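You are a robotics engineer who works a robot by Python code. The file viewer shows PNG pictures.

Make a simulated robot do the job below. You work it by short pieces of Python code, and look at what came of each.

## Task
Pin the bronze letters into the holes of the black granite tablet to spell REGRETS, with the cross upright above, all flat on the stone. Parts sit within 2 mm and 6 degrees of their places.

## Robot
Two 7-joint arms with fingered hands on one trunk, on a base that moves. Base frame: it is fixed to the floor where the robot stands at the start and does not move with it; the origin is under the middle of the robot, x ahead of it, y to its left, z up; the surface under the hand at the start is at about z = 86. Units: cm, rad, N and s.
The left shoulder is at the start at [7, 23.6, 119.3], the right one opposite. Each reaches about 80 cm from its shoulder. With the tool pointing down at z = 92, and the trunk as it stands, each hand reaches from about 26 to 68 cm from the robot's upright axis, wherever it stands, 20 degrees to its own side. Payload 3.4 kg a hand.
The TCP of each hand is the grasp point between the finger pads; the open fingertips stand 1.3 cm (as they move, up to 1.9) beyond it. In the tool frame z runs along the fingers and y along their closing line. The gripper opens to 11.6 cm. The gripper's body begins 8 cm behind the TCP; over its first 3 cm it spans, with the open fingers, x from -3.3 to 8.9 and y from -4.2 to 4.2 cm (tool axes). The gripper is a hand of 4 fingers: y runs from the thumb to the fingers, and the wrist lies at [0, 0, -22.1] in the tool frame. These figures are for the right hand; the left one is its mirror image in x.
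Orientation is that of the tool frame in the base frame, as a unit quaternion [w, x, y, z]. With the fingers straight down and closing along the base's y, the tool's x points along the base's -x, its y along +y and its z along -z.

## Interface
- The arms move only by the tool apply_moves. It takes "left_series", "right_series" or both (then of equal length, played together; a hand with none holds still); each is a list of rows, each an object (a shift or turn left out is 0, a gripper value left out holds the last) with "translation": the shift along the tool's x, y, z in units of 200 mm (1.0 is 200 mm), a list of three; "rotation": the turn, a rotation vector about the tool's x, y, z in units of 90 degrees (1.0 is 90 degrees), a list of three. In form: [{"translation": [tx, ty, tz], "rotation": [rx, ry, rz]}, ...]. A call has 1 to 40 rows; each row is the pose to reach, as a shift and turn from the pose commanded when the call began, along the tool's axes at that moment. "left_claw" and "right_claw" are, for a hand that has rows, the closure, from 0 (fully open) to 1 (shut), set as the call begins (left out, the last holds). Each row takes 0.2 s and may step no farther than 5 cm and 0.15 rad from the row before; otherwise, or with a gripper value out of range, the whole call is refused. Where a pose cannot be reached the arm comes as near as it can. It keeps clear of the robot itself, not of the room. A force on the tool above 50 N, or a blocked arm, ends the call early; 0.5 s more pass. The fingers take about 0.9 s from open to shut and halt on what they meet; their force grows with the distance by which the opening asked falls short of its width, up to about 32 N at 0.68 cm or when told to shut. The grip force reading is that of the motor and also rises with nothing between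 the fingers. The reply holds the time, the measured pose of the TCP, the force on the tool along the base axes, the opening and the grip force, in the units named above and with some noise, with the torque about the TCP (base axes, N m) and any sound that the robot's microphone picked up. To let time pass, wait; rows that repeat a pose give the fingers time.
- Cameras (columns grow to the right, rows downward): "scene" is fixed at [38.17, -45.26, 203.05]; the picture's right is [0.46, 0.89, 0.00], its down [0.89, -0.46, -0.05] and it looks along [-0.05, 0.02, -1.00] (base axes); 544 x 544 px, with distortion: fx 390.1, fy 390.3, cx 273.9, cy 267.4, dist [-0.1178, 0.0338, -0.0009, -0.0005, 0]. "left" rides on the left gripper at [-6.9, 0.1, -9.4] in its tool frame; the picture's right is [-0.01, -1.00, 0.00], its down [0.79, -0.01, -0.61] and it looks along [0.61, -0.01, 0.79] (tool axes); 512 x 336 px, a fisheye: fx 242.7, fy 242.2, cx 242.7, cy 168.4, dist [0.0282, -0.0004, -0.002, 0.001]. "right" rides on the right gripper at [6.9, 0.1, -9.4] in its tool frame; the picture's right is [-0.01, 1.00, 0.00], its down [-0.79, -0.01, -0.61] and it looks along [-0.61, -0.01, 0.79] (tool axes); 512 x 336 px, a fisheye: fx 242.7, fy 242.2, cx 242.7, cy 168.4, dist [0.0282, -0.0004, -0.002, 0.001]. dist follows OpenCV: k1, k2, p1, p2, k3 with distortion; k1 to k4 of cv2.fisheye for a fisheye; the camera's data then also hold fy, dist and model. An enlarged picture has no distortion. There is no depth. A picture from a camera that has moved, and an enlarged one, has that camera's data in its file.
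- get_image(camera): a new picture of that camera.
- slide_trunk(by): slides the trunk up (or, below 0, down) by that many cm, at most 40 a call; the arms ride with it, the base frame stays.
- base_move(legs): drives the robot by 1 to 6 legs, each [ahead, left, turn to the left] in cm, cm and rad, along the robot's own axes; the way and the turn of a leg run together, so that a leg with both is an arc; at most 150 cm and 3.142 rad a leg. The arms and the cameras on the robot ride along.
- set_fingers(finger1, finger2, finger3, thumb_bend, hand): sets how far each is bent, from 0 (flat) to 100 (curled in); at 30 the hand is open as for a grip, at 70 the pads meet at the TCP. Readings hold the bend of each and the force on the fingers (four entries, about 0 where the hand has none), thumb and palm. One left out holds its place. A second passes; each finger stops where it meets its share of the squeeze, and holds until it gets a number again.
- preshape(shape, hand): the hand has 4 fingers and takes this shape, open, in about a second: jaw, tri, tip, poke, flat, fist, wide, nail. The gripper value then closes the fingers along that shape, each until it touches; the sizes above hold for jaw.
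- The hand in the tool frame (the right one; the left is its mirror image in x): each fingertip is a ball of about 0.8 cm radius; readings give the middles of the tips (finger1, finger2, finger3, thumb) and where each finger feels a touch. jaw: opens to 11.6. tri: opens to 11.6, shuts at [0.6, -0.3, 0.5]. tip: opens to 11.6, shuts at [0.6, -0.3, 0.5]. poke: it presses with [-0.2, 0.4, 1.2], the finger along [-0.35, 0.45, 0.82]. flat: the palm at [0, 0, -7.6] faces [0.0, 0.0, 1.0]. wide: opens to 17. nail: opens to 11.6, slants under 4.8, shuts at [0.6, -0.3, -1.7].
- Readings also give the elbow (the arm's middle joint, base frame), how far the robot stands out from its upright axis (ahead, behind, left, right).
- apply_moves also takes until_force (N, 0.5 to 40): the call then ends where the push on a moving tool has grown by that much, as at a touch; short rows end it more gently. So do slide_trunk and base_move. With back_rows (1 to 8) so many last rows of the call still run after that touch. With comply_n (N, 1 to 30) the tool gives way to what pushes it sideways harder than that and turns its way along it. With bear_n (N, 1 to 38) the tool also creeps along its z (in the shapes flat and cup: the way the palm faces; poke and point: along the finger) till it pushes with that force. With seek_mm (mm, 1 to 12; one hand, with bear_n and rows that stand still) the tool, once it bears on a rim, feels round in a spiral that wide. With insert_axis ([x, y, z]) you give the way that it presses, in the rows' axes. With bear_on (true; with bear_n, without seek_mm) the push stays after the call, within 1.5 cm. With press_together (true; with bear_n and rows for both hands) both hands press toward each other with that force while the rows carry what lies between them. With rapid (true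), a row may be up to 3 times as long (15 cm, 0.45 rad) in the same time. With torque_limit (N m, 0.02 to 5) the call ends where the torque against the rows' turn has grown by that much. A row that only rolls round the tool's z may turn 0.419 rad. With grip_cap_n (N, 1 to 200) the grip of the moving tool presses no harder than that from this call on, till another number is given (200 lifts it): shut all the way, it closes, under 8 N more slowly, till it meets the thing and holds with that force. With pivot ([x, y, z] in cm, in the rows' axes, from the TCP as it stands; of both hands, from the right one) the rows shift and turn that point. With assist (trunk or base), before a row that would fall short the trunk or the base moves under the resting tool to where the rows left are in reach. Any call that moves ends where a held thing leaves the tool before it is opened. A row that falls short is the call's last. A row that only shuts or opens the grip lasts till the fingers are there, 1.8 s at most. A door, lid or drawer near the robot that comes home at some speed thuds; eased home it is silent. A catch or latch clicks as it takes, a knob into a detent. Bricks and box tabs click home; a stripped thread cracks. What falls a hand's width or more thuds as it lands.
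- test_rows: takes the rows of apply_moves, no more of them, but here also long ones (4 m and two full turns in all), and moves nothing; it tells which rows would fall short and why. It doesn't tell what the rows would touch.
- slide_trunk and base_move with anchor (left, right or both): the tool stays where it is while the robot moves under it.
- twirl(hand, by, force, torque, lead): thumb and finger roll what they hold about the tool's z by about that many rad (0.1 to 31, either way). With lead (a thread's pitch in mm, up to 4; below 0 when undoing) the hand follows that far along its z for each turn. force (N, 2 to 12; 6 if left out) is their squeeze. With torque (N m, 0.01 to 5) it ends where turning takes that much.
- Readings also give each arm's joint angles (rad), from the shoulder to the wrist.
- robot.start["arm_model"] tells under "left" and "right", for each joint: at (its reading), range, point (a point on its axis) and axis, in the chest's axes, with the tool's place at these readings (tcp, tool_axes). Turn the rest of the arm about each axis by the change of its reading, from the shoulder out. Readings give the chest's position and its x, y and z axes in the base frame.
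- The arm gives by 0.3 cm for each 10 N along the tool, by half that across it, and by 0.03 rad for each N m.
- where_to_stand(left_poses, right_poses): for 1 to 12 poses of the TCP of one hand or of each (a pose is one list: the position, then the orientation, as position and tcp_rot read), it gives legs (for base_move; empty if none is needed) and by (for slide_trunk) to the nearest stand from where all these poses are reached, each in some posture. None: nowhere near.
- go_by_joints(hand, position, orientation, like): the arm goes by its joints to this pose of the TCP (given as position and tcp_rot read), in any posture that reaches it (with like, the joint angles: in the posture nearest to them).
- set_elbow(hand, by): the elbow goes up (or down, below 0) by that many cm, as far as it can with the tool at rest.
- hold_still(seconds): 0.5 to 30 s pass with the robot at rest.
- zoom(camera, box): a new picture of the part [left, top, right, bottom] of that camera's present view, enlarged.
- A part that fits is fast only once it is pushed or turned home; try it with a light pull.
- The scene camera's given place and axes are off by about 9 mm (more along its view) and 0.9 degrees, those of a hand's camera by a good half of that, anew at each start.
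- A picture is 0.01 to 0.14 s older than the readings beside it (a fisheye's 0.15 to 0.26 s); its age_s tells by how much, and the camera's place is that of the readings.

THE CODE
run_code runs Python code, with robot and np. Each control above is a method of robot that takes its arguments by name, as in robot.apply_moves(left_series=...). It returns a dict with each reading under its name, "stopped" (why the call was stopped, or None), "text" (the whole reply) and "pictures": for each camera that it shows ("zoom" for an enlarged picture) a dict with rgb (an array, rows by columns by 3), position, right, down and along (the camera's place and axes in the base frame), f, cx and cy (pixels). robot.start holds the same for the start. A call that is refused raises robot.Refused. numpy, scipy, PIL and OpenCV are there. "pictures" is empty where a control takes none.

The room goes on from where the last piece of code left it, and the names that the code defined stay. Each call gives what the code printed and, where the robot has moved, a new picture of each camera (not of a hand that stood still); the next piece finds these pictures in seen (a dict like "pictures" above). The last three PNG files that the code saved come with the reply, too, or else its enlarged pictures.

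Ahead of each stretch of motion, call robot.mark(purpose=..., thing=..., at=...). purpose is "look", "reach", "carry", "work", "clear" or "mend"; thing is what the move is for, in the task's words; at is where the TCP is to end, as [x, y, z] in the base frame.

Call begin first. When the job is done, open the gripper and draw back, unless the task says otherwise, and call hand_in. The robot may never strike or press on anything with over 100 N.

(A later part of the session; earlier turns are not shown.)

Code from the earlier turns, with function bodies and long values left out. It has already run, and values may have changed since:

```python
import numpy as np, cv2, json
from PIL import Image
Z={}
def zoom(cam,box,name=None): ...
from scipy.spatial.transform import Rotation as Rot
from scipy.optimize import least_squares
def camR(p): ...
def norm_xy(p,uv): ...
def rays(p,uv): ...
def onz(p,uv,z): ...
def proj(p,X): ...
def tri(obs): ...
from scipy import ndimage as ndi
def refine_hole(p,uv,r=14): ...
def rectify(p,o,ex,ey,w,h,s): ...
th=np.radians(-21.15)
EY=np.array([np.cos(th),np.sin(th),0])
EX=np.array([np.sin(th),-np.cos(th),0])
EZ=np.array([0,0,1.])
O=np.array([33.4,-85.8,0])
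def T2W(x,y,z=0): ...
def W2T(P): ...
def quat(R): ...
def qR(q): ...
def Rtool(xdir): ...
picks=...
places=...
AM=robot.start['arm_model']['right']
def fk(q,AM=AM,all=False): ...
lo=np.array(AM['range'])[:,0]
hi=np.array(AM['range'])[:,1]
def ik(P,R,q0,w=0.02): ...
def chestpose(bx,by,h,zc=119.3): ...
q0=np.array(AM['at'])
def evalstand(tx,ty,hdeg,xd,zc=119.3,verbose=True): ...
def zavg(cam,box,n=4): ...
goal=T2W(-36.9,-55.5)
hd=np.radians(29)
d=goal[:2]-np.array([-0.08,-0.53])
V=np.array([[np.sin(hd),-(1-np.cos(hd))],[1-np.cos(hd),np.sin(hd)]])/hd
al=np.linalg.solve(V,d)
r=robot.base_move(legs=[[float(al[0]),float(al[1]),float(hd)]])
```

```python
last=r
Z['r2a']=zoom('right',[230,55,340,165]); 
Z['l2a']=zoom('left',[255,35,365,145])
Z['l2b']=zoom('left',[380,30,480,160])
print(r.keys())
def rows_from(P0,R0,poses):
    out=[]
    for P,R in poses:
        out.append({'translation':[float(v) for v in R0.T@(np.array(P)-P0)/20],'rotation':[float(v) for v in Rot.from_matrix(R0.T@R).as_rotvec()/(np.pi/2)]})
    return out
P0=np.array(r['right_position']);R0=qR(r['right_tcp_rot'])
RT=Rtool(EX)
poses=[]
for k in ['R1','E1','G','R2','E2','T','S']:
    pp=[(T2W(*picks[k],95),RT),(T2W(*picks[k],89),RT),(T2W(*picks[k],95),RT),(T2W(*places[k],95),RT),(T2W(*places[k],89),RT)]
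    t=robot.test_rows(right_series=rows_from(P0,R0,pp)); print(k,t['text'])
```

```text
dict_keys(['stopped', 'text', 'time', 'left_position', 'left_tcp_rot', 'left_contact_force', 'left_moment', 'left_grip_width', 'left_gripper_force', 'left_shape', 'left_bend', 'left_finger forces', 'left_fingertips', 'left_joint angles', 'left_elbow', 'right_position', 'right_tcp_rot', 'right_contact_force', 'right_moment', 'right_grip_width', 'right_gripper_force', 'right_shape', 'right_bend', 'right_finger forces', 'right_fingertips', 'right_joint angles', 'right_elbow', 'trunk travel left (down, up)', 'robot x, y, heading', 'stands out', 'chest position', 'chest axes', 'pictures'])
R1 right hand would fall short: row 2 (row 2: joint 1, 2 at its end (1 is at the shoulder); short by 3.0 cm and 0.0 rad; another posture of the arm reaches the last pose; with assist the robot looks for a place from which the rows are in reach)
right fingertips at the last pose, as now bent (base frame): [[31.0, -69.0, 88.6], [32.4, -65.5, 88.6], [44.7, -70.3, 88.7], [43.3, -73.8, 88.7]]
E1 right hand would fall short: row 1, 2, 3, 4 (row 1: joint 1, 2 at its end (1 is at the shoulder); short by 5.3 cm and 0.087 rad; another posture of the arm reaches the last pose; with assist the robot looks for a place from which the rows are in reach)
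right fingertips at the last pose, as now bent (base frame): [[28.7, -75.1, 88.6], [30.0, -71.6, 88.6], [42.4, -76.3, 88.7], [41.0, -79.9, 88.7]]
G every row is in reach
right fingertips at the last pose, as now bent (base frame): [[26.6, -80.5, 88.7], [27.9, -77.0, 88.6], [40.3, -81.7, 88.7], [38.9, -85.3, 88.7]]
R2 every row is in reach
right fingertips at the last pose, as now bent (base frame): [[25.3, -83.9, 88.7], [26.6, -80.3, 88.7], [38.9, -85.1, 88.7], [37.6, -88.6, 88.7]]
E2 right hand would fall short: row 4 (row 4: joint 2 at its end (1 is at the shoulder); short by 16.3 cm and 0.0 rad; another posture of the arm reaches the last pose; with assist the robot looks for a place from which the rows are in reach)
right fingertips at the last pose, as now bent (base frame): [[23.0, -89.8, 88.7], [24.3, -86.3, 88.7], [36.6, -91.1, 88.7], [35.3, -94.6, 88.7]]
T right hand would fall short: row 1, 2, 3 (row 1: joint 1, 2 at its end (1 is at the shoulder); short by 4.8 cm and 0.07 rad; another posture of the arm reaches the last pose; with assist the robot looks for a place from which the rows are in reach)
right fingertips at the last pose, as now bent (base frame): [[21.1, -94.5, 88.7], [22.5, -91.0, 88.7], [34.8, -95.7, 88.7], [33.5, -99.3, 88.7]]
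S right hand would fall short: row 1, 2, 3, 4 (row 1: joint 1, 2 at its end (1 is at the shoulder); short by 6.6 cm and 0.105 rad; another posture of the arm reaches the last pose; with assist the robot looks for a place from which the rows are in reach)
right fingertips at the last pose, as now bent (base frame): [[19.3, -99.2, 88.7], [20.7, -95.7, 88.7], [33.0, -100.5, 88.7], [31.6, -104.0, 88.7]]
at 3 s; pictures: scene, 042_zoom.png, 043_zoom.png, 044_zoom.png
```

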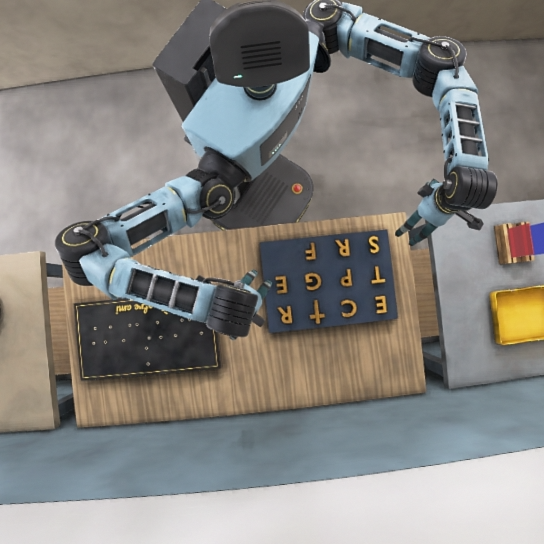

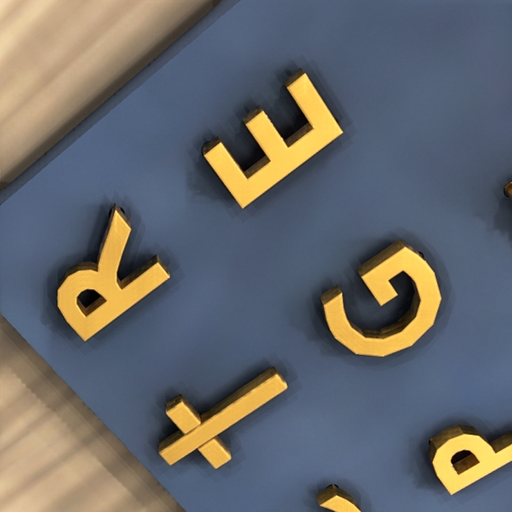

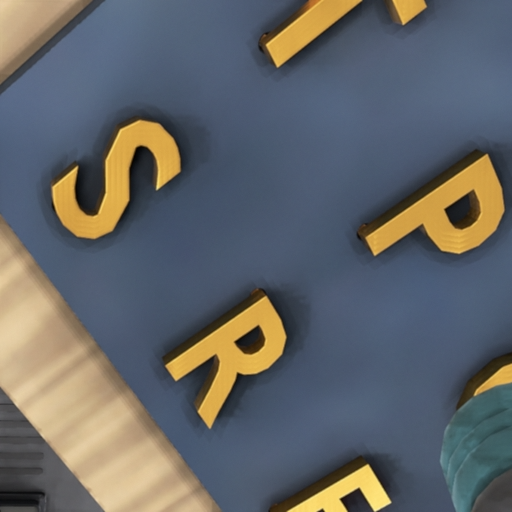

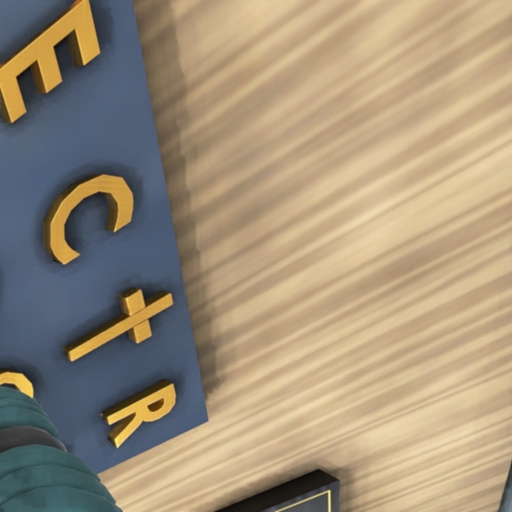

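```python
CH=np.array(r['chest position']); RC=np.array(r['chest axes']).T
print('shoulder T',W2T(CH+RC@np.array(AM['point'][1])))
def ikW(P,R,q0,ez=None,w=0.005):
    Pc=RC.T@(P-CH);Rc=RC.T@R
    def f(q):
        p,rr,pts=fk(q,all=True)
        e=[0.05*(pts[3][2]+CH[2]-ez)] if ez is not None else []
        return np.r_[(p-Pc),20*Rot.from_matrix(rr@Rc.T).as_rotvec(),e,w*(q-q0)]
    s=least_squares(f,np.clip(q0,lo+.031,hi-.031),bounds=(lo+.03,hi-.03))
    pts=fk(s.x,all=True)[2]
    return s.x,np.linalg.norm(s.fun[:6]),W2T(CH+RC@pts[3])
rng=np.random.default_rng(0)
sols=[]
for i in range(30):
    q,e,el=ikW(T2W(-42.8,-2.1,96),RT,lo+(hi-lo)*rng.random(7),ez=110)
    if e<0.05 and not any(np.abs(q-s).max()<0.1 for s in sols): sols.append(q);print(q,el)
```

```text
shoulder T [-27.62  -33.2   119.291]
[ 0.158  1.199 -0.016  2.064 -1.835  1.871  1.365] [-14.771 -10.794 109.862]
[-1.122  1.614  1.075  2.065 -1.577  1.521  1.412] [-13.292  -9.735 119.648]
[ 0.158  1.199 -0.016  2.063  1.307 -1.872 -1.777] [-14.777 -10.791 109.861]
[-1.122  1.615  1.076  2.064  1.565 -1.521 -1.73 ] [-13.298  -9.731 119.652]
at 3 s; pictures: none, as the robot has not moved
```

```python
qB=sols[0] if sols[0][5]>0 and sols[0][1]<1.4 else None
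def follow(q,a,b,z,ez,R=RT,n=8):
    qs=[]
    for s in np.linspace(0,1,n):
        p=np.array(a)*(1-s)+np.array(b)*s
        q,e,el=ikW(T2W(*p,z),R,q,ez); qs.append(np.r_[q,e,el[2]])
    return np.array(qs)
for z,ez in ((93,108),(89,104)):
  for k in ['E1','S','E2']:
    q=follow(qB,(-42.8,-2.1),picks[k],z,ez,n=4)[-1,:7]
    print(k,z);print(follow(q,picks[k],places[k],z,ez))
```

```text
E1 93
[[  1.046   0.245  -0.577   1.024  -2.495   1.887   1.229   0.    107.882]
 [  0.958   0.667  -0.786   1.48   -2.095   1.86    1.424   0.    107.863]
 [  0.73    0.945  -0.627   1.788  -1.985   1.851   1.439   0.    107.858]
 [  0.237   1.115  -0.151   2.006  -1.939   1.846   1.352   0.    107.862]
 [ -0.425   1.089   0.527   2.14   -1.92    1.844   1.175   0.    107.872]
 [ -0.811   0.916   0.963   2.182  -1.915   1.843   0.926   0.    107.888]
 [ -0.966   0.737   1.197   2.128  -1.92    1.843   0.638   0.    107.902]
 [ -1.018   0.623   1.346   1.984  -1.941   1.845   0.344   0.    107.911]]
S 93
[[  1.076   0.346  -1.069   1.567  -2.056   1.856   1.911   0.    107.878]
 [  0.922   0.789  -0.99    2.065  -1.929   1.846   1.972   0.    107.86 ]
 [  0.246   1.133  -0.33    2.405  -1.906   1.844   1.794   0.    107.862]
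 [ -0.776   0.961   0.77    2.483  -1.873   1.864   1.324   1.281 107.805]
 [ -1.073   0.548   1.213   2.454  -1.906   1.842   0.771   0.    107.918]
 [ -1.091   0.43    1.41    2.147  -1.917   1.842   0.302   0.    107.928]
 [ -1.041   0.519   1.545   1.685  -2.012   1.851  -0.116   0.    107.92 ]
 [ -0.711   0.863   1.854   0.958  -2.628   1.893  -0.721   0.    107.894]]
E2 93
[[ -0.181   1.139   0.147   2.389  -1.906   1.843   1.58    0.    107.867]
 [ -0.709   1.002   0.713   2.452  -1.907   1.843   1.337   0.    107.881]
 [ -0.944   0.801   1.015   2.443  -1.906   1.842   1.056   0.    107.897]
 [ -1.034   0.636   1.191   2.364  -1.905   1.842   0.774   0.    107.911]
 [ -1.063   0.541   1.312   2.224  -1.91    1.842   0.513   0.    107.918]
 [ -1.062   0.513   1.403   2.034  -1.932   1.844   0.273   0.    107.921]
 [ -1.039   0.544   1.479   1.797  -1.981   1.848   0.041   0.    107.918]
 [ -0.983   0.629   1.557   1.502  -2.082   1.857  -0.203   0.    107.911]]
E1 89
[[  0.924   0.096  -0.302   0.983  -2.832   1.862   1.082   0.005 105.014]
 [  0.784   0.552  -0.596   1.449  -2.313   1.876   1.324   0.    103.87 ]
 [  0.547   0.82   -0.465   1.759  -2.169   1.865   1.353   0.    103.865]
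 [  0.13    0.958  -0.078   1.976  -2.118   1.861   1.268   0.    103.868]
 [ -0.349   0.929   0.422   2.108  -2.102   1.86    1.089   0.    103.879]
 [ -0.66    0.784   0.801   2.15   -2.099   1.859   0.838   0.    103.893]
 [ -0.799   0.633   1.051   2.097  -2.102   1.859   0.552   0.    103.906]
 [ -0.843   0.544   1.234   1.954  -2.12    1.86    0.26    0.    103.914]]
S 89
[[  0.901   0.283  -0.949   1.537  -2.259   1.871   1.818   0.    103.884]
 [  0.713   0.722  -0.876   2.034  -2.11    1.861   1.888   0.    103.866]
 [  0.065   0.991  -0.262   2.369  -2.11    1.861   1.695   0.    103.87 ]
 [ -0.706   0.785   0.597   2.483  -2.121   1.87    1.22    0.568 103.872]
 [ -0.929   0.439   1.044   2.417  -2.116   1.859   0.668   0.    103.924]
 [ -0.929   0.359   1.305   2.116  -2.1     1.858   0.216   0.    103.93 ]
 [ -0.85    0.475   1.494   1.656  -2.202   1.866  -0.203   0.    103.92 ]
 [ -0.527   0.851   1.863   0.915  -2.832   1.833  -0.809   0.009 105.877]]
E2 89
[[ -0.227   0.974   0.099   2.354  -2.108   1.86    1.482   0.    103.875]
 [ -0.612   0.845   0.535   2.415  -2.117   1.86    1.235   0.    103.889]
 [ -0.807   0.667   0.824   2.406  -2.115   1.86    0.954   0.    103.905]
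 [ -0.884   0.527   1.026   2.329  -2.104   1.858   0.678   0.    103.916]
 [ -0.904   0.453   1.179   2.192  -2.097   1.858   0.424   0.    103.922]
 [ -0.893   0.443   1.301   2.004  -2.112   1.859   0.189   0.    103.922]
 [ -0.855   0.488   1.405   1.767  -2.163   1.863  -0.044   0.    103.918]
 [ -0.768   0.587   1.516   1.471  -2.295   1.873  -0.301   0.    103.91 ]]
at 3 s; pictures: none, as the robot has not moved
```

```python
robot.mark(purpose='reach',thing='bronze letter R',at=[float(v) for v in T2W(-43.5,-2.1,97)])
r=robot.preshape(shape='tip',hand='right')
print(r['text'])
```

```text
time: 3.5
left_position: [37.44, -7.21, 115.9]
left_tcp_rot: [-0.001, -0.253, 0.968, 0.001]
left_contact_force: [0.2, 0.1, -0.5]
left_moment: [-0.05, 0.01, -0.01]
left_grip_width: 11.59
left_gripper_force: 0.2
left_shape: jaw
left_bend: [30.0, 30.0, 30.0, 30.0]
left_finger forces: [0.1, 0.0, 0.0, 0.1, 0.1, 0.1]
left_fingertips: [[-1.93, 6.59, 0.47], [1.87, 6.62, 0.49], [1.93, -6.62, 0.48], [-1.93, -6.63, 0.47]]
left_joint angles: [1.84, 0.113, -1.323, 1.162, -1.426, 1.927, -0.463]
left_elbow: [12.18, 6.44, 127.11]
right_position: [37.35, -51.68, 119.82]
right_tcp_rot: [-0.001, -0.253, 0.967, 0.001]
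right_contact_force: [0.1, -0.2, -1.0]
right_moment: [-0.02, 0.03, 0.01]
right_grip_width: 11.6
right_gripper_force: 0.0
right_shape: tip
right_bend: [30.0, 30.0, 30.0, 30.0]
right_finger forces: [0.1, 0.0, 0.1, 0.0, 0.1, 0.0]
right_fingertips: [[1.92, 6.58, 0.48], [-1.9, 6.56, 0.56], [-1.87, -6.62, 0.47], [1.9, -6.53, 0.49]]
right_joint angles: [0.744, 2.197, -0.208, 2.101, -0.841, 1.822, 1.892]
right_elbow: [16.02, -71.6, 132.7]
trunk travel left (down, up): [-70.0, 24.0]
robot x, y, heading: [-4.75, -30.71, 0.509]
stands out: [58.3, 26.3, 30.9, 53.6]
chest position: [-4.94, -30.79, 119.44]
chest axes: [[0.8726, 0.4884, -0.002], [-0.4884, 0.8726, 0.0013], [0.0024, -0.0001, 1.0]]
at 4 s; pictures: scene
```

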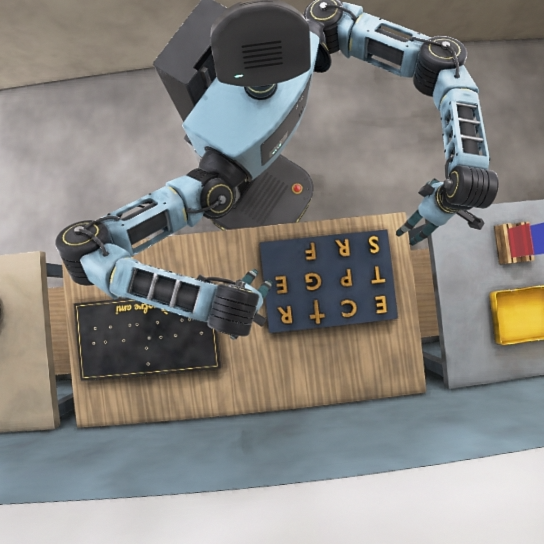

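```python
Ph=T2W(-43.5,-2.1,101)
qh,e,el=ikW(Ph,RT,qB,ez=113); print(qh,e,el)
qa=np.array(r['right_joint angles'])
zmin=1e9
for s in np.linspace(0,1,8):
    p,Rr,pts=fk(qa*(1-s)+qh*s,all=True); pw=W2T(CH+RC@p); zmin=min(zmin,pw[2]); print(pw,W2T(CH+RC@pts[3]),(RC@Rr)[:,2])
assert zmin>97
robot.mark(purpose='reach',thing='bronze letter R',at=[float(v) for v in Ph])
r=robot.go_by_joints(hand='right',position=[float(v) for v in Ph],orientation=quat(RT),like=[float(v) for v in qh])
print(r['text']); print(Ph,quat(RT))
```

```text
[ 0.436  1.278 -0.181  2.042 -1.695  1.928  1.418] 1.951187639681364e-06 [-15.704  -9.27  112.857]
[-32.918  -8.827 119.837] [ -6.727 -21.267 132.597] [-0.002  0.001 -1.   ]
[-33.973  -6.878 117.618] [ -7.54  -18.212 130.611] [-0.003 -0.018 -1.   ]
[-35.253  -5.19  115.193] [ -8.57  -15.519 128.259] [-0.001 -0.029 -1.   ]
[-36.715  -3.815 112.583] [ -9.778 -13.249 125.585] [ 0.001 -0.034 -0.999]
[-38.316  -2.794 109.819] [-11.13  -11.455 122.643] [ 0.004 -0.032 -1.   ]
[-40.009  -2.157 106.938] [-12.59  -10.177 119.493] [ 0.005 -0.025 -1.   ]
[-41.751  -1.923 103.983] [-14.124  -9.444 116.206] [ 0.004 -0.014 -1.   ]
[-43.499  -2.102 100.998] [-15.704  -9.27  112.857] [ 0. -0. -1.]
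time: 5.5
left_position: [37.44, -7.24, 115.91]
left_tcp_rot: [-0.001, -0.253, 0.968, 0.001]
left_contact_force: [-0.2, 0.0, 0.7]
left_moment: [0.02, -0.01, -0.01]
left_grip_width: 11.59
left_gripper_force: 0.0
left_shape: jaw
left_bend: [30.0, 30.0, 30.0, 30.0]
left_finger forces: [0.0, 0.0, 0.0, 0.0, 0.1, 0.0]
left_fingertips: [[-1.93, 6.59, 0.47], [1.87, 6.62, 0.49], [1.93, -6.62, 0.48], [-1.93, -6.63, 0.47]]
left_joint angles: [1.838, 0.115, -1.323, 1.168, -1.426, 1.925, -0.459]
left_elbow: [12.39, 6.39, 127.32]
right_position: [47.28, -44.51, 100.99]
right_tcp_rot: [-0.001, -0.564, 0.826, -0.001]
right_contact_force: [0.0, -0.5, 0.2]
right_moment: [-0.02, -0.02, 0.03]
right_grip_width: 11.6
right_gripper_force: 0.0
right_shape: tip
right_bend: [30.0, 30.0, 30.0, 30.0]
right_finger forces: [0.0, 0.0, 0.0, 0.0, 0.0, 0.0]
right_fingertips: [[1.92, 6.58, 0.48], [-1.9, 6.56, 0.56], [-1.87, -6.62, 0.47], [1.9, -6.53, 0.49]]
right_joint angles: [0.463, 1.358, -0.248, 2.053, -1.644, 1.855, 1.428]
right_elbow: [30.2, -68.4, 114.96]
trunk travel left (down, up): [-70.0, 24.0]
robot x, y, heading: [-4.75, -30.71, 0.509]
stands out: [58.3, 26.3, 30.9, 57.4]
chest position: [-4.9, -30.6, 119.45]
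chest axes: [[0.8726, 0.4884, -0.0025], [-0.4884, 0.8726, 0.0015], [0.0029, -0.0001, 1.0]]
[ 47.137 -44.472 101.   ] [-0.0, -0.5653269733138329, 0.8248669063817634, 0.0]
at 5 s; pictures: scene, right
```

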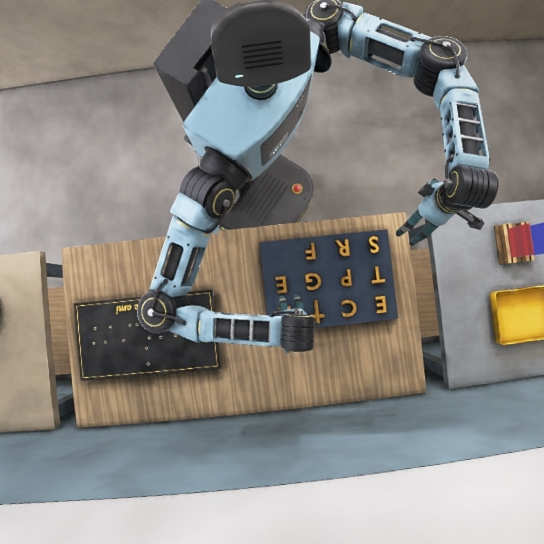

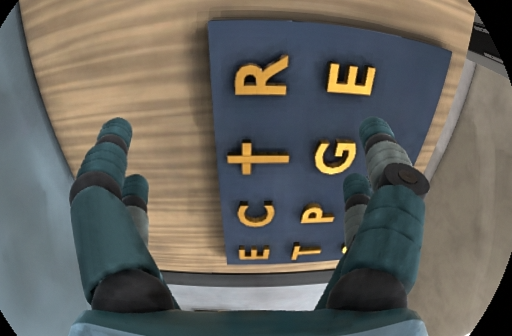

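```python
last=r
for i in range(4):
    g=robot.get_image(camera='right'); p=g['pictures']['right']; print(list(g.keys()),p['position'],p['right'],p['along'],p['age_s'])
P0=np.array(r['right_position']);R0=qR(r['right_tcp_rot'])
for k in ['R1','E1','G','R2','E2','T','S']:
    pp=[(T2W(*picks[k],95),RT),(T2W(*picks[k],89),RT),(T2W(*picks[k],94),RT),(T2W(-32,-3,94),RT),(T2W(*places[k],94),RT),(T2W(*places[k],89),RT)]
    t=robot.test_rows(right_series=rows_from(P0,R0,pp)); print(k,t['text'].split('\n')[0])
Z['r3a']=zoom('right',[215,35,305,125]); Z['r3b']=zoom('right',[210,40,390,220]); Z['r3c']=zoom('right',[70,100,160,190])
```

```text
['stopped', 'text', 'taken', 'pictures'] [ 44.72 -50.93 110.42] [-0.928  0.372 -0.001] [ 0.226  0.563 -0.795] 0.215
['stopped', 'text', 'taken', 'pictures'] [ 44.72 -50.93 110.42] [-0.928  0.372 -0.001] [ 0.226  0.563 -0.795] 0.215
['stopped', 'text', 'taken', 'pictures'] [ 44.72 -50.93 110.42] [-0.928  0.372 -0.001] [ 0.226  0.563 -0.795] 0.215
['stopped', 'text', 'taken', 'pictures'] [ 44.72 -50.93 110.42] [-0.928  0.372 -0.001] [ 0.226  0.563 -0.795] 0.215
R1 every row is in reach
E1 every row is in reach
G every row is in reach
R2 every row is in reach
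E2 every row is in reach
T every row is in reach
S right hand would fall short: row 1, 2, 3, 4 (row 1: the arm would meet the other arm; short by 5.3 cm and 0.0 rad; another posture of the arm reaches the last pose; with assist the robot looks for a place from which the rows are in reach)
at 5 s; pictures: scene, 068_zoom.png, 069_zoom.png, 070_zoom.png
```

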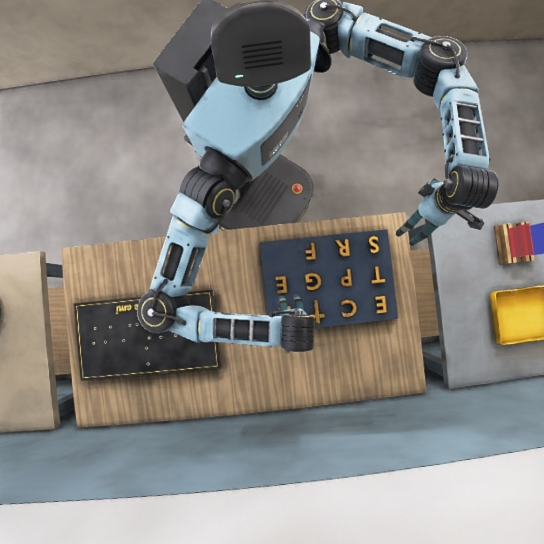

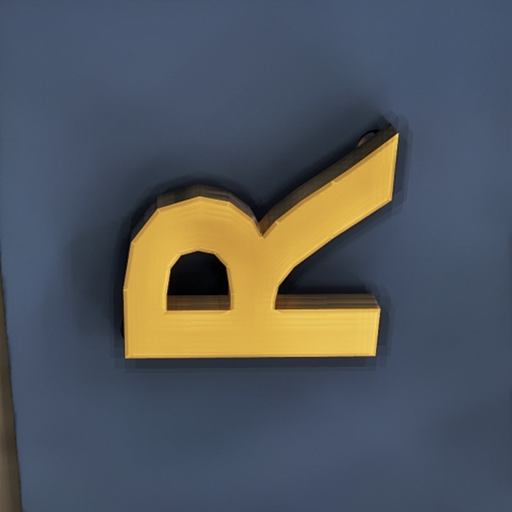

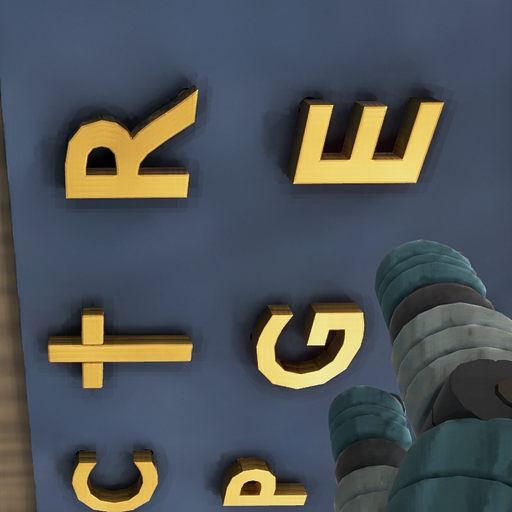

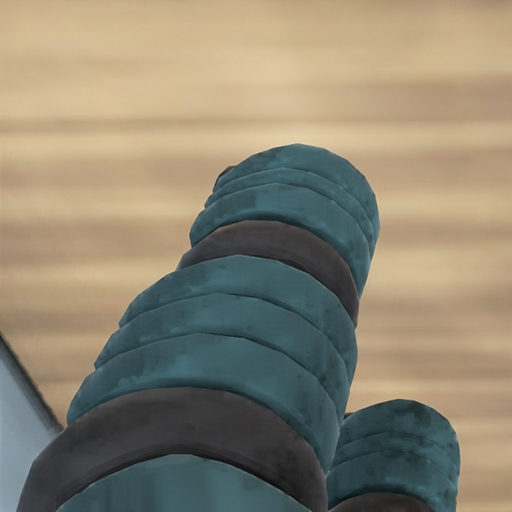

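```python
import pickle
cen={'Ea':(-70.5,-2.1),'C':(-60.9,-2.1),'X':(-51.3,-2.1),'Ra':(-41.8,-2.1),'T':(-70.4,-11),'P':(-60.9,-11),'G':(-51.3,-11),'Eb':(-41.8,-11),'S':(-70.4,-20),'Rb':(-60.9,-20),'F':(-51.3,-20)}
src={'Ea':'s_matB','C':'s_matB','X':'s_matA','Ra':'s_matA','T':'s_matB','P':'s_matB','G':'s_matA','Eb':'s_matA','S':'s_matB','Rb':'s_matB','F':'s_matA'}
ims=[]
for k in ['Ra','Eb','G','X','Rb','Ea','T','S']:
    ims.append(rectify(Z[src[k]],T2W(*cen[k],88.5),EX,EY,6,8,50))
Image.fromarray(np.vstack([np.hstack(ims[:4]),np.hstack(ims[4:])])).save('letters.png')
Image.fromarray(np.hstack([rectify(Z['r3a'],T2W(*cen['Ra'],88.5),EX,EY,7,8,70),rectify(Z['r3b'],T2W(*cen['Eb'],88.5),EX,EY,7,8,70)])).save('lettersR.png')
```

```text
at 5 s; pictures: letters.png, lettersR.png
```

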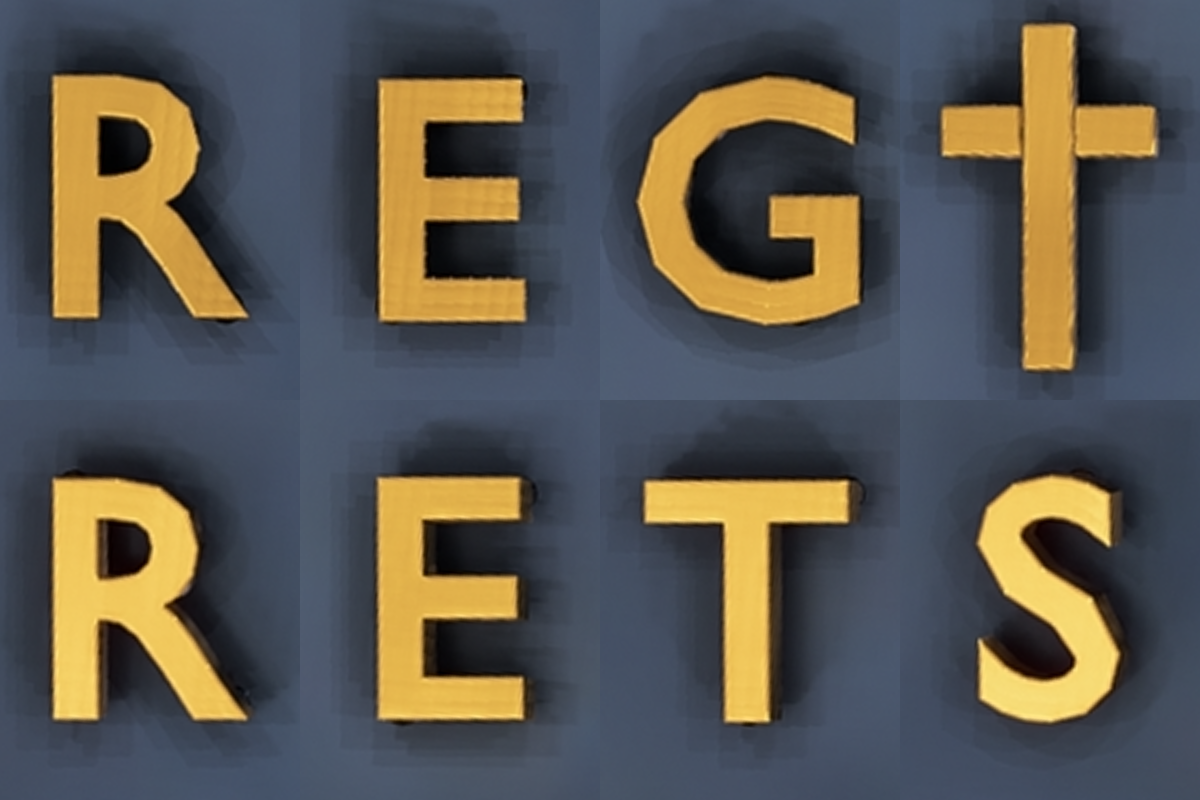

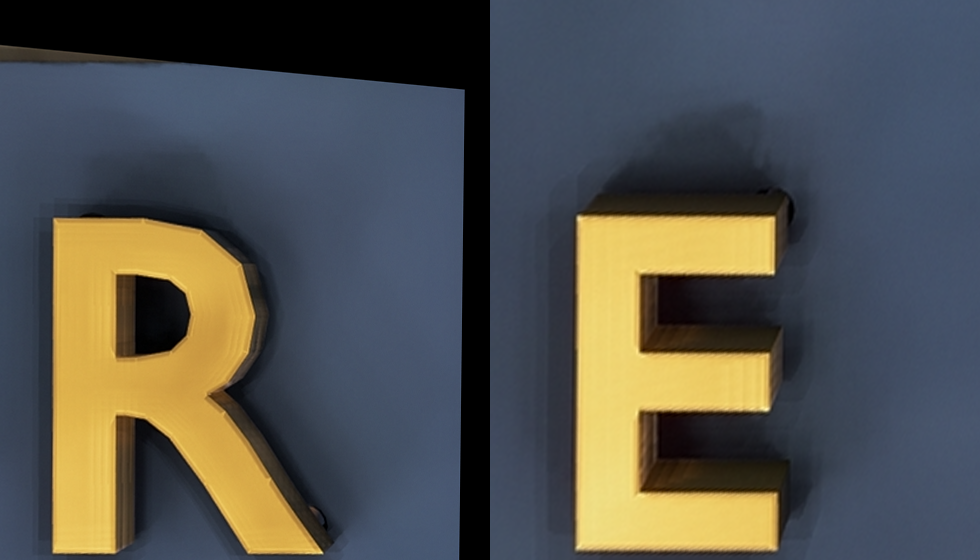

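```python
RTW=np.array([EX,EY,EZ]).T   # table axes in world
def toT(p):
    q=dict(p); q['position']=W2T(p['position'])
    for k in ('right','down','along'): q[k]=RTW.T@np.array(p[k])
    U,_,Vt=np.linalg.svd(camR(q)); Rm=U@Vt
    q['right'],q['down'],q['along']=Rm.T
    return q
e1,e2,e3=np.eye(3)
def chan(p):
    if '_c' not in p: p['_c']=ndi.gaussian_filter(p['rgb'][...,0].astype(float),0.7)
    return p['_c']
def edge_search(p,uv,n,rad,ming=8):
    ts=np.arange(-rad,rad+.01,.25); im=chan(p); tang=np.c_[-n[:,1],n[:,0]]
    prof=0
    for o_ in (-1,0,1):
        S=uv[:,None,:]+ts[None,:,None]*n[:,None,:]+o_*tang[:,None,:]
        prof=prof+ndi.map_coordinates(im,[S[...,1],S[...,0]],order=1,mode='nearest')/3
    g=-ndi.gaussian_filter1d(prof,2.5,axis=1,order=1,mode='nearest')*4
    k=np.argmax(g,1); ok=(k>1)&(k<len(ts)-2); k=np.clip(k,1,len(ts)-2); i=np.arange(len(k))
    a,b,c=g[i,k-1],g[i,k],g[i,k+1]; off=0.5*(a-c)/np.minimum(a-2*b+c,-1e-9)
    t=ts[k]+np.clip(off,-1,1)*.25
    h,w=im.shape; E=uv+t[:,None]*n
    ok&=(b>ming)&(E[:,0]>4)&(E[:,0]<w-5)&(E[:,1]>4)&(E[:,1]<h-5)
    I=E-3*n; I=np.clip(np.round(I).astype(int),0,[w-1,h-1]); col=p['rgb'][I[:,1],I[:,0]].astype(float)
    ok&=(col[:,0]-col[:,2]>45)
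    return E,ok
def make_model(p,c,z,w=6,h=8,s=80,eps=0.035,rad=3):
    im=rectify(p,[c[0],c[1],z],e1,e2,w,h,s)[...,0].astype(float)
    top=np.percentile(im[im>150],50); m=(ndi.gaussian_filter(im,1.5)>0.5*(top+90)).astype(np.uint8)
    lab,n=ndi.label(m); sz=ndi.sum(m,lab,range(1,n+1)); m=np.isin(lab,1+np.nonzero(sz>0.08*sz.max())[0]).astype(np.uint8)
    m=cv2.morphologyEx(m,cv2.MORPH_CLOSE,np.ones((7,7),np.uint8))
    cs,_=cv2.findContours(m,cv2.RETR_LIST,cv2.CHAIN_APPROX_NONE)
    pts=[];ns=[];polys=[]
    for cc in cs:
        if len(cc)<100: continue
        a=cv2.approxPolyDP(cc,eps*s,True)[:,0].astype(float)
        a=np.c_[(a[:,0]+.5)/s-w/2,h/2-(a[:,1]+.5)/s]; polys.append(a)
        for A,B in zip(a,np.roll(a,-1,0)):
            L=np.linalg.norm(B-A)
            if L<0.25: continue
            t=(B-A)/L; n_=np.array([t[1],-t[0]]); M=(A+B)/2+0.1*n_
            if m[int((h/2-M[1])*s),int((M[0]+w/2)*s)]: n_=-n_
            for d in np.linspace(0.1,L-0.1,max(2,int(L/0.1))): pts.append(A+d*t);ns.append(n_)
    pts=np.c_[np.array(pts),np.zeros(len(pts))];ns=np.c_[np.array(ns),np.zeros(len(ns))]
    X=pts+[c[0],c[1],z]; uv,n2=projn(p,X,ns)
    E,ok=edge_search(p,uv,n2,rad)
    P=onz(p,E,z)-[c[0],c[1],z]
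    return dict(P=P[ok],N=ns[ok],polys=polys)
def projn(p,X,N,up=e3):
    uv=proj(p,X); t=proj(p,X+0.01*np.cross(up,N))-uv; o_=proj(p,X+0.01*N)-uv
    n=np.c_[t[:,1],-t[:,0]]; n/=np.linalg.norm(n,axis=1)[:,None]
    return uv,n*np.sign((n*o_).sum(1))[:,None]
ZT={k:toT(v) for k,v in Z.items()}
MS={k:make_model(ZT[src[k]],cen[k],88.5) for k in ['Ra','Eb','G','X','Rb','Ea','T','S','P','C']}
for k,m in MS.items():
    lo_,hi_=m['P'].min(0),m['P'].max(0); print(k,len(m['P']),(hi_-lo_)[:2],(lo_+hi_)[:2]/2+cen[k])
```

```text
Ra 217 [3.843 4.848] [-41.827  -2.033]
Eb 215 [2.924 4.844] [-41.758 -11.005]
G 240 [4.415 4.934] [-51.327 -11.01 ]
X 204 [4.309 6.9  ] [-51.312  -2.041]
Rb 213 [3.816 4.821] [-60.929 -19.985]
Ea 217 [2.913 4.844] [-70.487  -2.07 ]
T 165 [4.069 4.827] [-70.471 -11.027]
S 180 [2.791 4.904] [-70.438 -19.979]
P 170 [3.11  4.823] [-60.922 -11.024]
C 209 [4.36  4.932] [-60.91   -2.057]
at 5 s; pictures: none, as the robot has not moved
```

```python
def corr(p,dM,dV=None):
    # dM: mount correction in camera frame (t, rotvec); dV: reading noise correction in table frame
    q=dict(p); R=camR(p); pos=np.array(p['position'])+R@dM[:3]; R=R@Rot.from_rotvec(dM[3:]).as_matrix()
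    if dV is not None:
        pos=pos+dV[:3]; R=Rot.from_rotvec(dV[3:]).as_matrix()@R
    q['position']=pos; q['right'],q['down'],q['along']=R.T
    return q
MATP=np.vstack([m['P']+[*cen[k],0] for k,m in MS.items()])-[-56,-11,0]; MATN=np.vstack([m['N'] for m in MS.values()])
MATK=np.concatenate([[k]*len(m['P']) for k,m in MS.items()])
def matX(pm,P,N=None):
    Rz=Rot.from_euler('z',pm[3]).as_matrix()
    X=(P*(1+pm[4]))@Rz.T+pm[:3]
    return X if N is None else (X,N@Rz.T)
def inimg(p,uv,m=6):
    h,w=p['rgb'].shape[:2]; return (uv[:,0]>m)&(uv[:,0]<w-m)&(uv[:,1]>m)&(uv[:,1]<h-m)
def coarse_shift(p,X,N,R=90,step=2):
    uv,n=projn(p,X,N); ok=inimg(p,uv,-20); uv,n=uv[ok],n[ok]
    im=ndi.gaussian_filter(p['rgb'][...,0].astype(float),2); gy,gx=np.gradient(im); h,w=im.shape
    best=(-1e9,0,0)
    for dx in range(-R,R+1,step):
        u=np.clip((uv[:,0]+dx).astype(int),0,w-1)
        for dy in range(-R,R+1,step):
            v=np.clip((uv[:,1]+dy).astype(int),0,h-1)
            s=-(gx[v,u]*n[:,0]+gy[v,u]*n[:,1]).sum()
            if s>best[0]: best=(s,dx,dy)
    return np.array(best[1:],float)
def match_view(p,X,N,rads=(10,6,3,2),coarse=True,wprior=1.):
    # free camera pose fit; returns correspondences
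    d=np.zeros(7)
    if coarse:
        sh=coarse_shift(p,X,N); uv0=proj(p,X); ok=inimg(p,uv0)
        d[:6]=least_squares(lambda a:np.r_[(proj(corr(p,np.zeros(6),a),X[ok][::10])-uv0[ok][::10]-sh).ravel(),a[:3]*5,a[3:]*2000],np.zeros(6)).x
    for rad in rads:
        q=corr(p,np.zeros(6),d[:6]); uv,n=projn(q,X,N); ok=inimg(p,uv)
        E,k=edge_search(p,uv[ok],n[ok],rad); idx=np.nonzero(ok)[0][k]; E=E[k]; nn=n[idx]
        f=lambda a:np.r_[((proj(corr(p,np.zeros(6),a[:6]),X[idx]+a[6]*N[idx])-E)*nn).sum(1),wprior*a[:3]*1,wprior*a[3:6]*100,a[6]*20]
        s=least_squares(f,d,loss='soft_l1',f_scale=0.5,x_scale=[.1,.1,.1,.003,.003,.003,.02]); d=s.x
    res=s.fun[:len(idx)]
    return dict(idx=idx,E=E,n=nn,d=d,rms=np.median(np.abs(res))*1.48,good=np.abs(res)<1.5)
pm0=np.array([-56,-11,88.5,0,0.])
VIEWS=[]
for name,grp in (('r1',0),('matR',0),('r2a',1),('r3a',2),('r3b',2)):
    p=ZT[name]; chan(p); m=match_view(p,*matX(pm0+[-.8,-1.2,0,0,0],MATP,MATN)); print(name,len(m['idx']),m['rms'],m['d'])
    g=m['good']; VIEWS.append(dict(p=p,grp=grp,obj='mat',P=MATP[m['idx']][g],N=MATN[m['idx']][g],E=m['E'][g],n=m['n'][g],b=m['d'][6]))
def solveBA(VIEWS,x0=None,extra=None):
    G=max(v['grp'] for v in VIEWS)+1
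    def un(x): return x[:6],x[6:11],x[11:16],x[16:].reshape(-1,6)
    def f(x):
        dM,pm,pt,dV=un(x); out=[dM[:3]/0.4,dM[3:]/0.007,(dV[:,:3]/0.08).ravel(),(dV[:,3:]/0.0025).ravel(),[pm[4]/0.01,pt[4]/0.01],(pt[:4]-[0,0,88,0])/[5,5,5,.05]]
        if extra: out.append(extra(dM,pm,pt,dV))
        for v in VIEWS:
            q=corr(v['p'],dM,dV[v['grp']])
            if v['obj']=='mat':
                st=max(1,len(v['P'])//150)
                X=matX(pm,(v['P']+v['b']*v['N'])[::st]); out.append(((proj(q,X)-v['E'][::st])*v['n'][::st]).sum(1)/2.0)
            else:
                out.append((proj(q,matX(pt,v['P']))-v['E']).ravel()/0.7)
        return np.concatenate(out)
    x=np.r_[np.zeros(6),pm0,[0,0,88,0,0],np.zeros(6*G)]
    if x0 is not None: x[:len(x0)]=x0[:len(x)]
    s=least_squares(f,x,x_scale='jac'); C=np.linalg.inv(s.jac.T@s.jac)
    return s.x,un(s.x),un(np.sqrt(np.diag(C)))
xBA,(dM,pm,pt,dV),sd=solveBA(VIEWS)
print('dM',dM,sd[0]);print('pm',pm,sd[1]);print(dV)
```

```text
r1 881 0.20609411611545522 [ 0.073 -0.499  0.553 -0.     0.003  0.005 -0.001]
matR 1898 0.0892063609444368 [-0.041 -0.444  0.604 -0.001  0.     0.005  0.01 ]
r2a 1031 0.184418034610296 [-0.153 -0.108  0.765  0.001 -0.004  0.005 -0.001]
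r3a 217 0.15772827968563596 [-0.022  0.429  0.211 -0.    -0.004  0.004 -0.005]
r3b 1224 0.23992958013565507 [-0.059  0.456  0.285 -0.001 -0.006  0.006 -0.002]
dM [-0.094 -0.336 -0.251  0.002  0.     0.002] [0.186 0.278 0.335 0.002 0.004 0.005]
pm [-56.106 -12.257  88.511  -0.007  -0.014] [0.125 0.122 0.433 0.006 0.005]
[[ 0.046 -0.017  0.028  0.001 -0.    -0.001]
 [-0.085 -0.017  0.03   0.001  0.002  0.   ]
 [ 0.039  0.034 -0.058 -0.    -0.002  0.001]]
at 5 s; pictures: none, as the robot has not moved
```

```python
from scipy.interpolate import CubicSpline
from scipy.spatial.transform import Slerp
def Ryaw(a): return Rot.from_euler('z',a).as_matrix()
R0T=RTW.T@RT   # tool orientation in the table frame
CMD=[W2T(Ph),R0T.copy()]
LOG=[]
def meas(r): return W2T(r['right_position']),RTW.T@qR(r['right_tcp_rot'])
def path(start,wps,Rend=None,vmax=4.6,nmin=2,rwin=(0,1),ease=2):
    P=np.array([start[0]]+[np.array(w,float) for w in wps]); Rend=start[1] if Rend is None else Rend
    if len(P)>2:   # rounded corners: dense polyline smoothed
        t=np.r_[0,np.cumsum(np.linalg.norm(np.diff(P,axis=0),axis=1))]
        Q=P.copy()
        for _ in range(4):
            Q=np.vstack([Q[:1],np.stack([.75*Q[:-1]+.25*Q[1:],.25*Q[:-1]+.75*Q[1:]],1).reshape(-1,3),Q[-1:]])
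        P=Q
    t=np.r_[0,np.cumsum(np.linalg.norm(np.diff(P,axis=0),axis=1))]; L=t[-1]
    rv=Rot.from_matrix(start[1].T@Rend).as_rotvec(); ang=np.linalg.norm(rv)
    for n in range(nmin,41):
        i=np.arange(n); w=np.minimum(1,np.minimum(i+1,n-i)/(ease+1.)); s=np.cumsum(w)/w.sum()
        sr=np.clip((s-rwin[0])/(rwin[1]-rwin[0]),0,1)
        if np.diff(np.r_[0,s]).max()*L<=vmax and np.diff(np.r_[0,sr]).max()*ang<=0.14: break
    else: raise ValueError('too long')
    return [(np.array([np.interp(a*L,t,P[:,k]) for k in range(3)]) if L>0 else P[0],start[1]@Rot.from_rotvec(rv*b).as_matrix()) for a,b in zip(s,sr)]
def show(r):
    p,R=meas(r); e=Rot.from_matrix(R@CMD[1].T).as_rotvec()
    print('t',r['time'],'stopped',r['stopped'],'| pos',p,'cmd',CMD[0],'roterr',e)
    print('  F',RTW.T@np.array(r['right_contact_force']),'M',RTW.T@np.array(r['right_moment']),'w',r['right_grip_width'],'gf',r['right_gripper_force'],'ff',r['right_finger forces'])
    print('  tips',r['right_fingertips'],'bend',r['right_bend'],'q',r['right_joint angles'],'elbow z',r['right_elbow'][2],'chest z',r['chest position'][2])
    std=('time','left_','right_','trunk travel','robot x','stands out','chest ')
    for l in r['text'].split('\n'):
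        if not l.startswith(std) or 'touch' in l: print('  >>',l)
def play(poses,claw=None,quiet=False,**kw):
    global last
    args=dict(right_series=rows_from(CMD[0],CMD[1],poses),**kw)
    if claw is not None: args['right_claw']=float(claw)
    r=robot.apply_moves(**args); last=r
    CMD[0],CMD[1]=np.array(poses[-1][0]),np.array(poses[-1][1])
    LOG.append((CMD[0].copy(),CMD[1].copy(),{k:v for k,v in r.items() if k!='pictures'}))
    if not quiet: show(r)
    return r
def mark(purpose,thing,P): robot.mark(purpose=purpose,thing=thing,at=[round(float(v),2) for v in T2W(*P)])
def clawfor(w): return 1-w/11.6
tg=[-44.8,-3.5,94]
mark('reach','bronze letter R',tg)
r=play(path(CMD,[tg],nmin=5),claw=clawfor(6.4))
```

```text
t 7.9 stopped None | pos [-44.677  -3.527  93.8  ] cmd [-44.8  -3.5  94. ] roterr [ 0.003 -0.002 -0.003]
  F [-0.638 -0.568 -0.7  ] M [ 0.029 -0.021 -0.01 ] w 6.26 gf 0.0 ff [0.0, 0.0, 0.1, 0.0, 0.0, 0.0]
  tips [[1.85, 3.98, 0.42], [-1.84, 3.92, 0.41], [-1.93, -3.85, 0.38], [1.95, -4.01, 0.44]] bend [48.0, 48.0, 48.0, 48.0] q [0.368, 1.349, -0.377, 2.091, -1.756, 1.67, 1.473] elbow z 113.23 chest z 119.31
  >> right joints allow a turn about the tool's z of: [1.571, -4.363]
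at 8 s; pictures: scene, right
```

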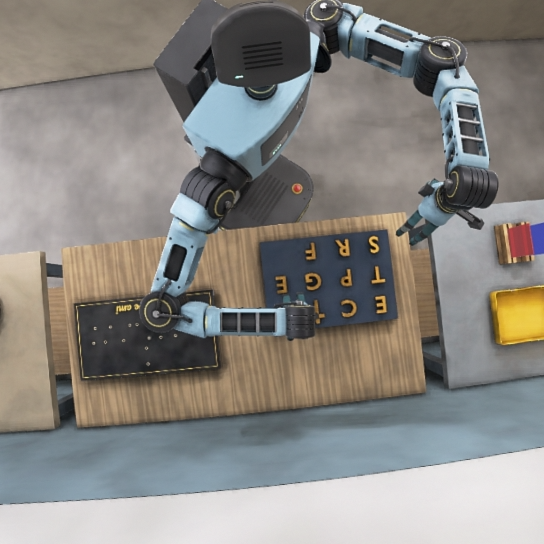

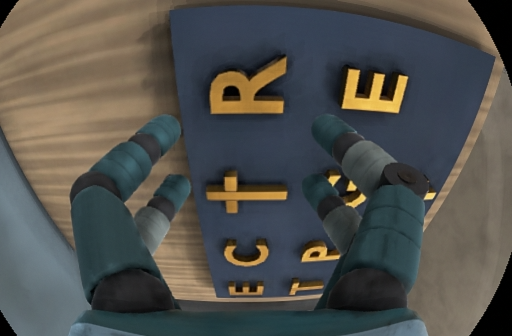

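```python
NG=3
def add_mat_view(p,grp,keys=None,coarse=False):
    sel=np.isin(MATK,keys) if keys is not None else np.ones(len(MATK),bool)
    chan(p); q=corr(p,dM); P,N=MATP[sel],MATN[sel]
    m=match_view(q,*matX(pm,P,N),coarse=coarse,rads=(16,8,3,2)); g=m['good']
    print('view',len(m['idx']),round(m['rms'],2),m['d'])
    VIEWS.append(dict(p=p,grp=grp,obj='mat',P=P[m['idx']][g],N=N[m['idx']][g],E=m['E'][g],n=m['n'][g],b=m['d'][6]))
Z['r4a']=zoom('right',[200,35,300,135]); Z['r4b']=zoom('right',[190,40,420,270])
add_mat_view(toT(Z['r4a']),3); add_mat_view(toT(Z['r4b']),3)
xBA,(dM,pm,pt,dV),sd=solveBA(VIEWS,xBA)
print('dM',dM,sd[0]);print('pm',pm,sd[1]);print(dV)
pa=toT(zoom('right',[120,90,200,170])); pb=toT(zoom('right',[295,90,375,170]))
Pm,Rm=meas(last); tips=np.array(last['right_fingertips'])
def drawtips(p,tips,Pm,Rm):
    im=p['rgb'].copy(); q=corr(p,dM)
    for t in tips:
        X=Pm+Rm@t; d=X-q['position']; d/=np.linalg.norm(d); a=np.cross(d,e1);a/=np.linalg.norm(a);b=np.cross(d,a)
        C=X+0.8*(np.outer(np.cos(np.linspace(0,6.283,40)),a)+np.outer(np.sin(np.linspace(0,6.283,40)),b))
        cv2.polylines(im,[np.round(proj(q,C)).astype(np.int32)],True,(255,0,0),1)
    return im
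Image.fromarray(np.hstack([drawtips(pa,tips,Pm,Rm),drawtips(pb,tips,Pm,Rm)])).save('tips.png')
Image.fromarray(Z['r4a']['rgb']).save('r4a.png')
```

```text
view 217 0.21 [ 0.027  0.213 -0.034  0.001 -0.003 -0.    -0.005]
view 1111 0.25 [ 0.029  0.213  0.01   0.001 -0.002  0.002 -0.001]
dM [-0.149 -0.411 -0.303  0.002  0.002  0.003] [0.167 0.27  0.331 0.002 0.004 0.005]
pm [-56.033 -12.343  88.525  -0.007  -0.015] [0.111 0.109 0.414 0.006 0.004]
[[ 0.055 -0.018  0.037  0.001 -0.001 -0.001]
 [-0.099 -0.027  0.03   0.001  0.002  0.   ]
 [ 0.011 -0.06  -0.058 -0.001 -0.002  0.   ]
 [ 0.033  0.104 -0.008  0.    -0.001  0.001]]
at 8 s; pictures: tips.png, r4a.png
```

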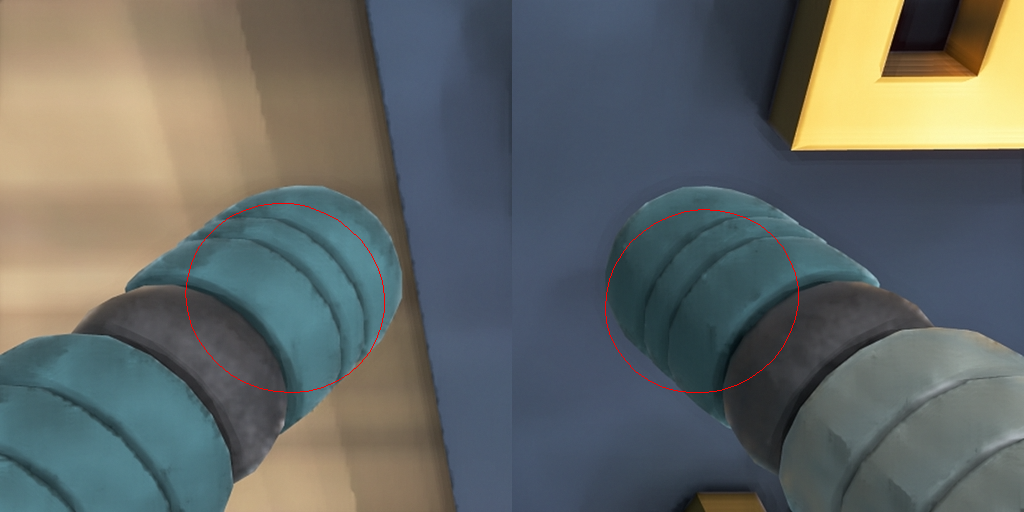

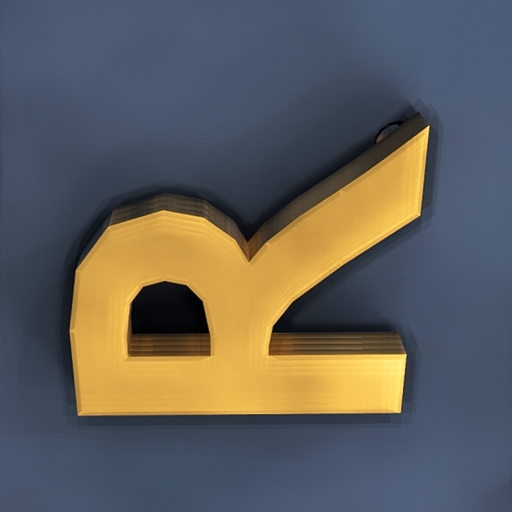

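```python
TIPOBS=[(pa,Pm+Rm@np.array([1.9,-3.93,0.42]),np.array([307,281.])),(pb,Pm+Rm@np.array([1.9,3.93,0.42]),np.array([188,280.]))]
def extra(dM,pm,pt,dV):
    return np.concatenate([(proj(corr(p,dM),X)[0]-uv)/6. for p,X,uv in TIPOBS])
xBA,(dM,pm,pt,dV),sd=solveBA(VIEWS,xBA,extra)
print('dM',dM,sd[0]);print('pm',pm,sd[1]);print(dV)
m=MS['Ra']; lo_,hi_=m['P'].min(0),m['P'].max(0)
g=np.array([lo_[0]+0.52,(lo_[1]+hi_[1])/2,0])+[*cen['Ra'],0]-[-56,-11,0]
Gw=matX(pm,g[None])[0]; print('pinch point',Gw)
true_now=Pm+dV[3,:3]; print('true now',true_now,'cmd',CMD[0])
off=true_now-CMD[0]
Rg=Ryaw(pm[3])@R0T
tcp=Gw-Rg@np.array([1.9,0,0])-off*[0.7,0.7,0]
print(tcp)
poses=path(CMD,[[tcp[0],tcp[1],90.2]],Rg,vmax=1.0,ease=1)
poses+=[(np.array([tcp[0],tcp[1],z]),Rg) for z in np.r_[90.0,89.8,np.arange(89.7,88.15,-0.1)]]
mark('reach','bronze letter R',[tcp[0],tcp[1],88.95])
r=play(poses,until_force=2.5)
```

```text
dM [-0.239 -0.23  -0.366  0.002  0.004 -0.001] [0.05  0.044 0.098 0.002 0.003 0.004]
pm [-56.076 -12.321  88.698  -0.003  -0.015] [0.086 0.081 0.121 0.004 0.003]
[[ 0.045 -0.031  0.035  0.001 -0.001 -0.001]
 [-0.114 -0.026  0.022  0.001  0.002  0.   ]
 [ 0.021 -0.052 -0.055 -0.001 -0.002  0.001]
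 [ 0.049  0.109 -0.003  0.    -0.001  0.001]]
pinch point [-43.473  -3.524  88.698]
true now [-44.628  -3.419  93.797] cmd [-44.8  -3.5  94. ]
[-45.494  -3.576  88.698]
t 12.0 stopped stopped in row 15 (right hand): the force on the tool changed by as much as was asked; the commanded pose now lies on the row's line, as far along as the tool got | pos [-45.53   -3.482  89.41 ] cmd [-45.494  -3.576  88.2  ] roterr [ 0.003 -0.002  0.002]
  F [-0.006 -0.538 -0.4  ] M [-0.013  0.006  0.   ] w 6.29 gf 0.1 ff [0.0, 0.0, 0.1, 0.1, 0.0, 0.0]
  tips [[1.85, 3.98, 0.42], [-1.84, 3.92, 0.41], [-1.91, -3.99, 0.38], [1.95, -4.01, 0.44]] bend [48.0, 48.0, 48.0, 48.0] q [0.335, 1.272, -0.454, 2.04, -1.873, 1.607, 1.463] elbow z 111.12 chest z 119.31
  >> right joints allow a turn about the tool's z of: [1.571, -4.363]
  >> stopped in row 15 (right hand): the force on the tool changed by as much as was asked; the commanded pose now lies on the row's line, as far along as the tool got
at 12 s; pictures: scene, right
```

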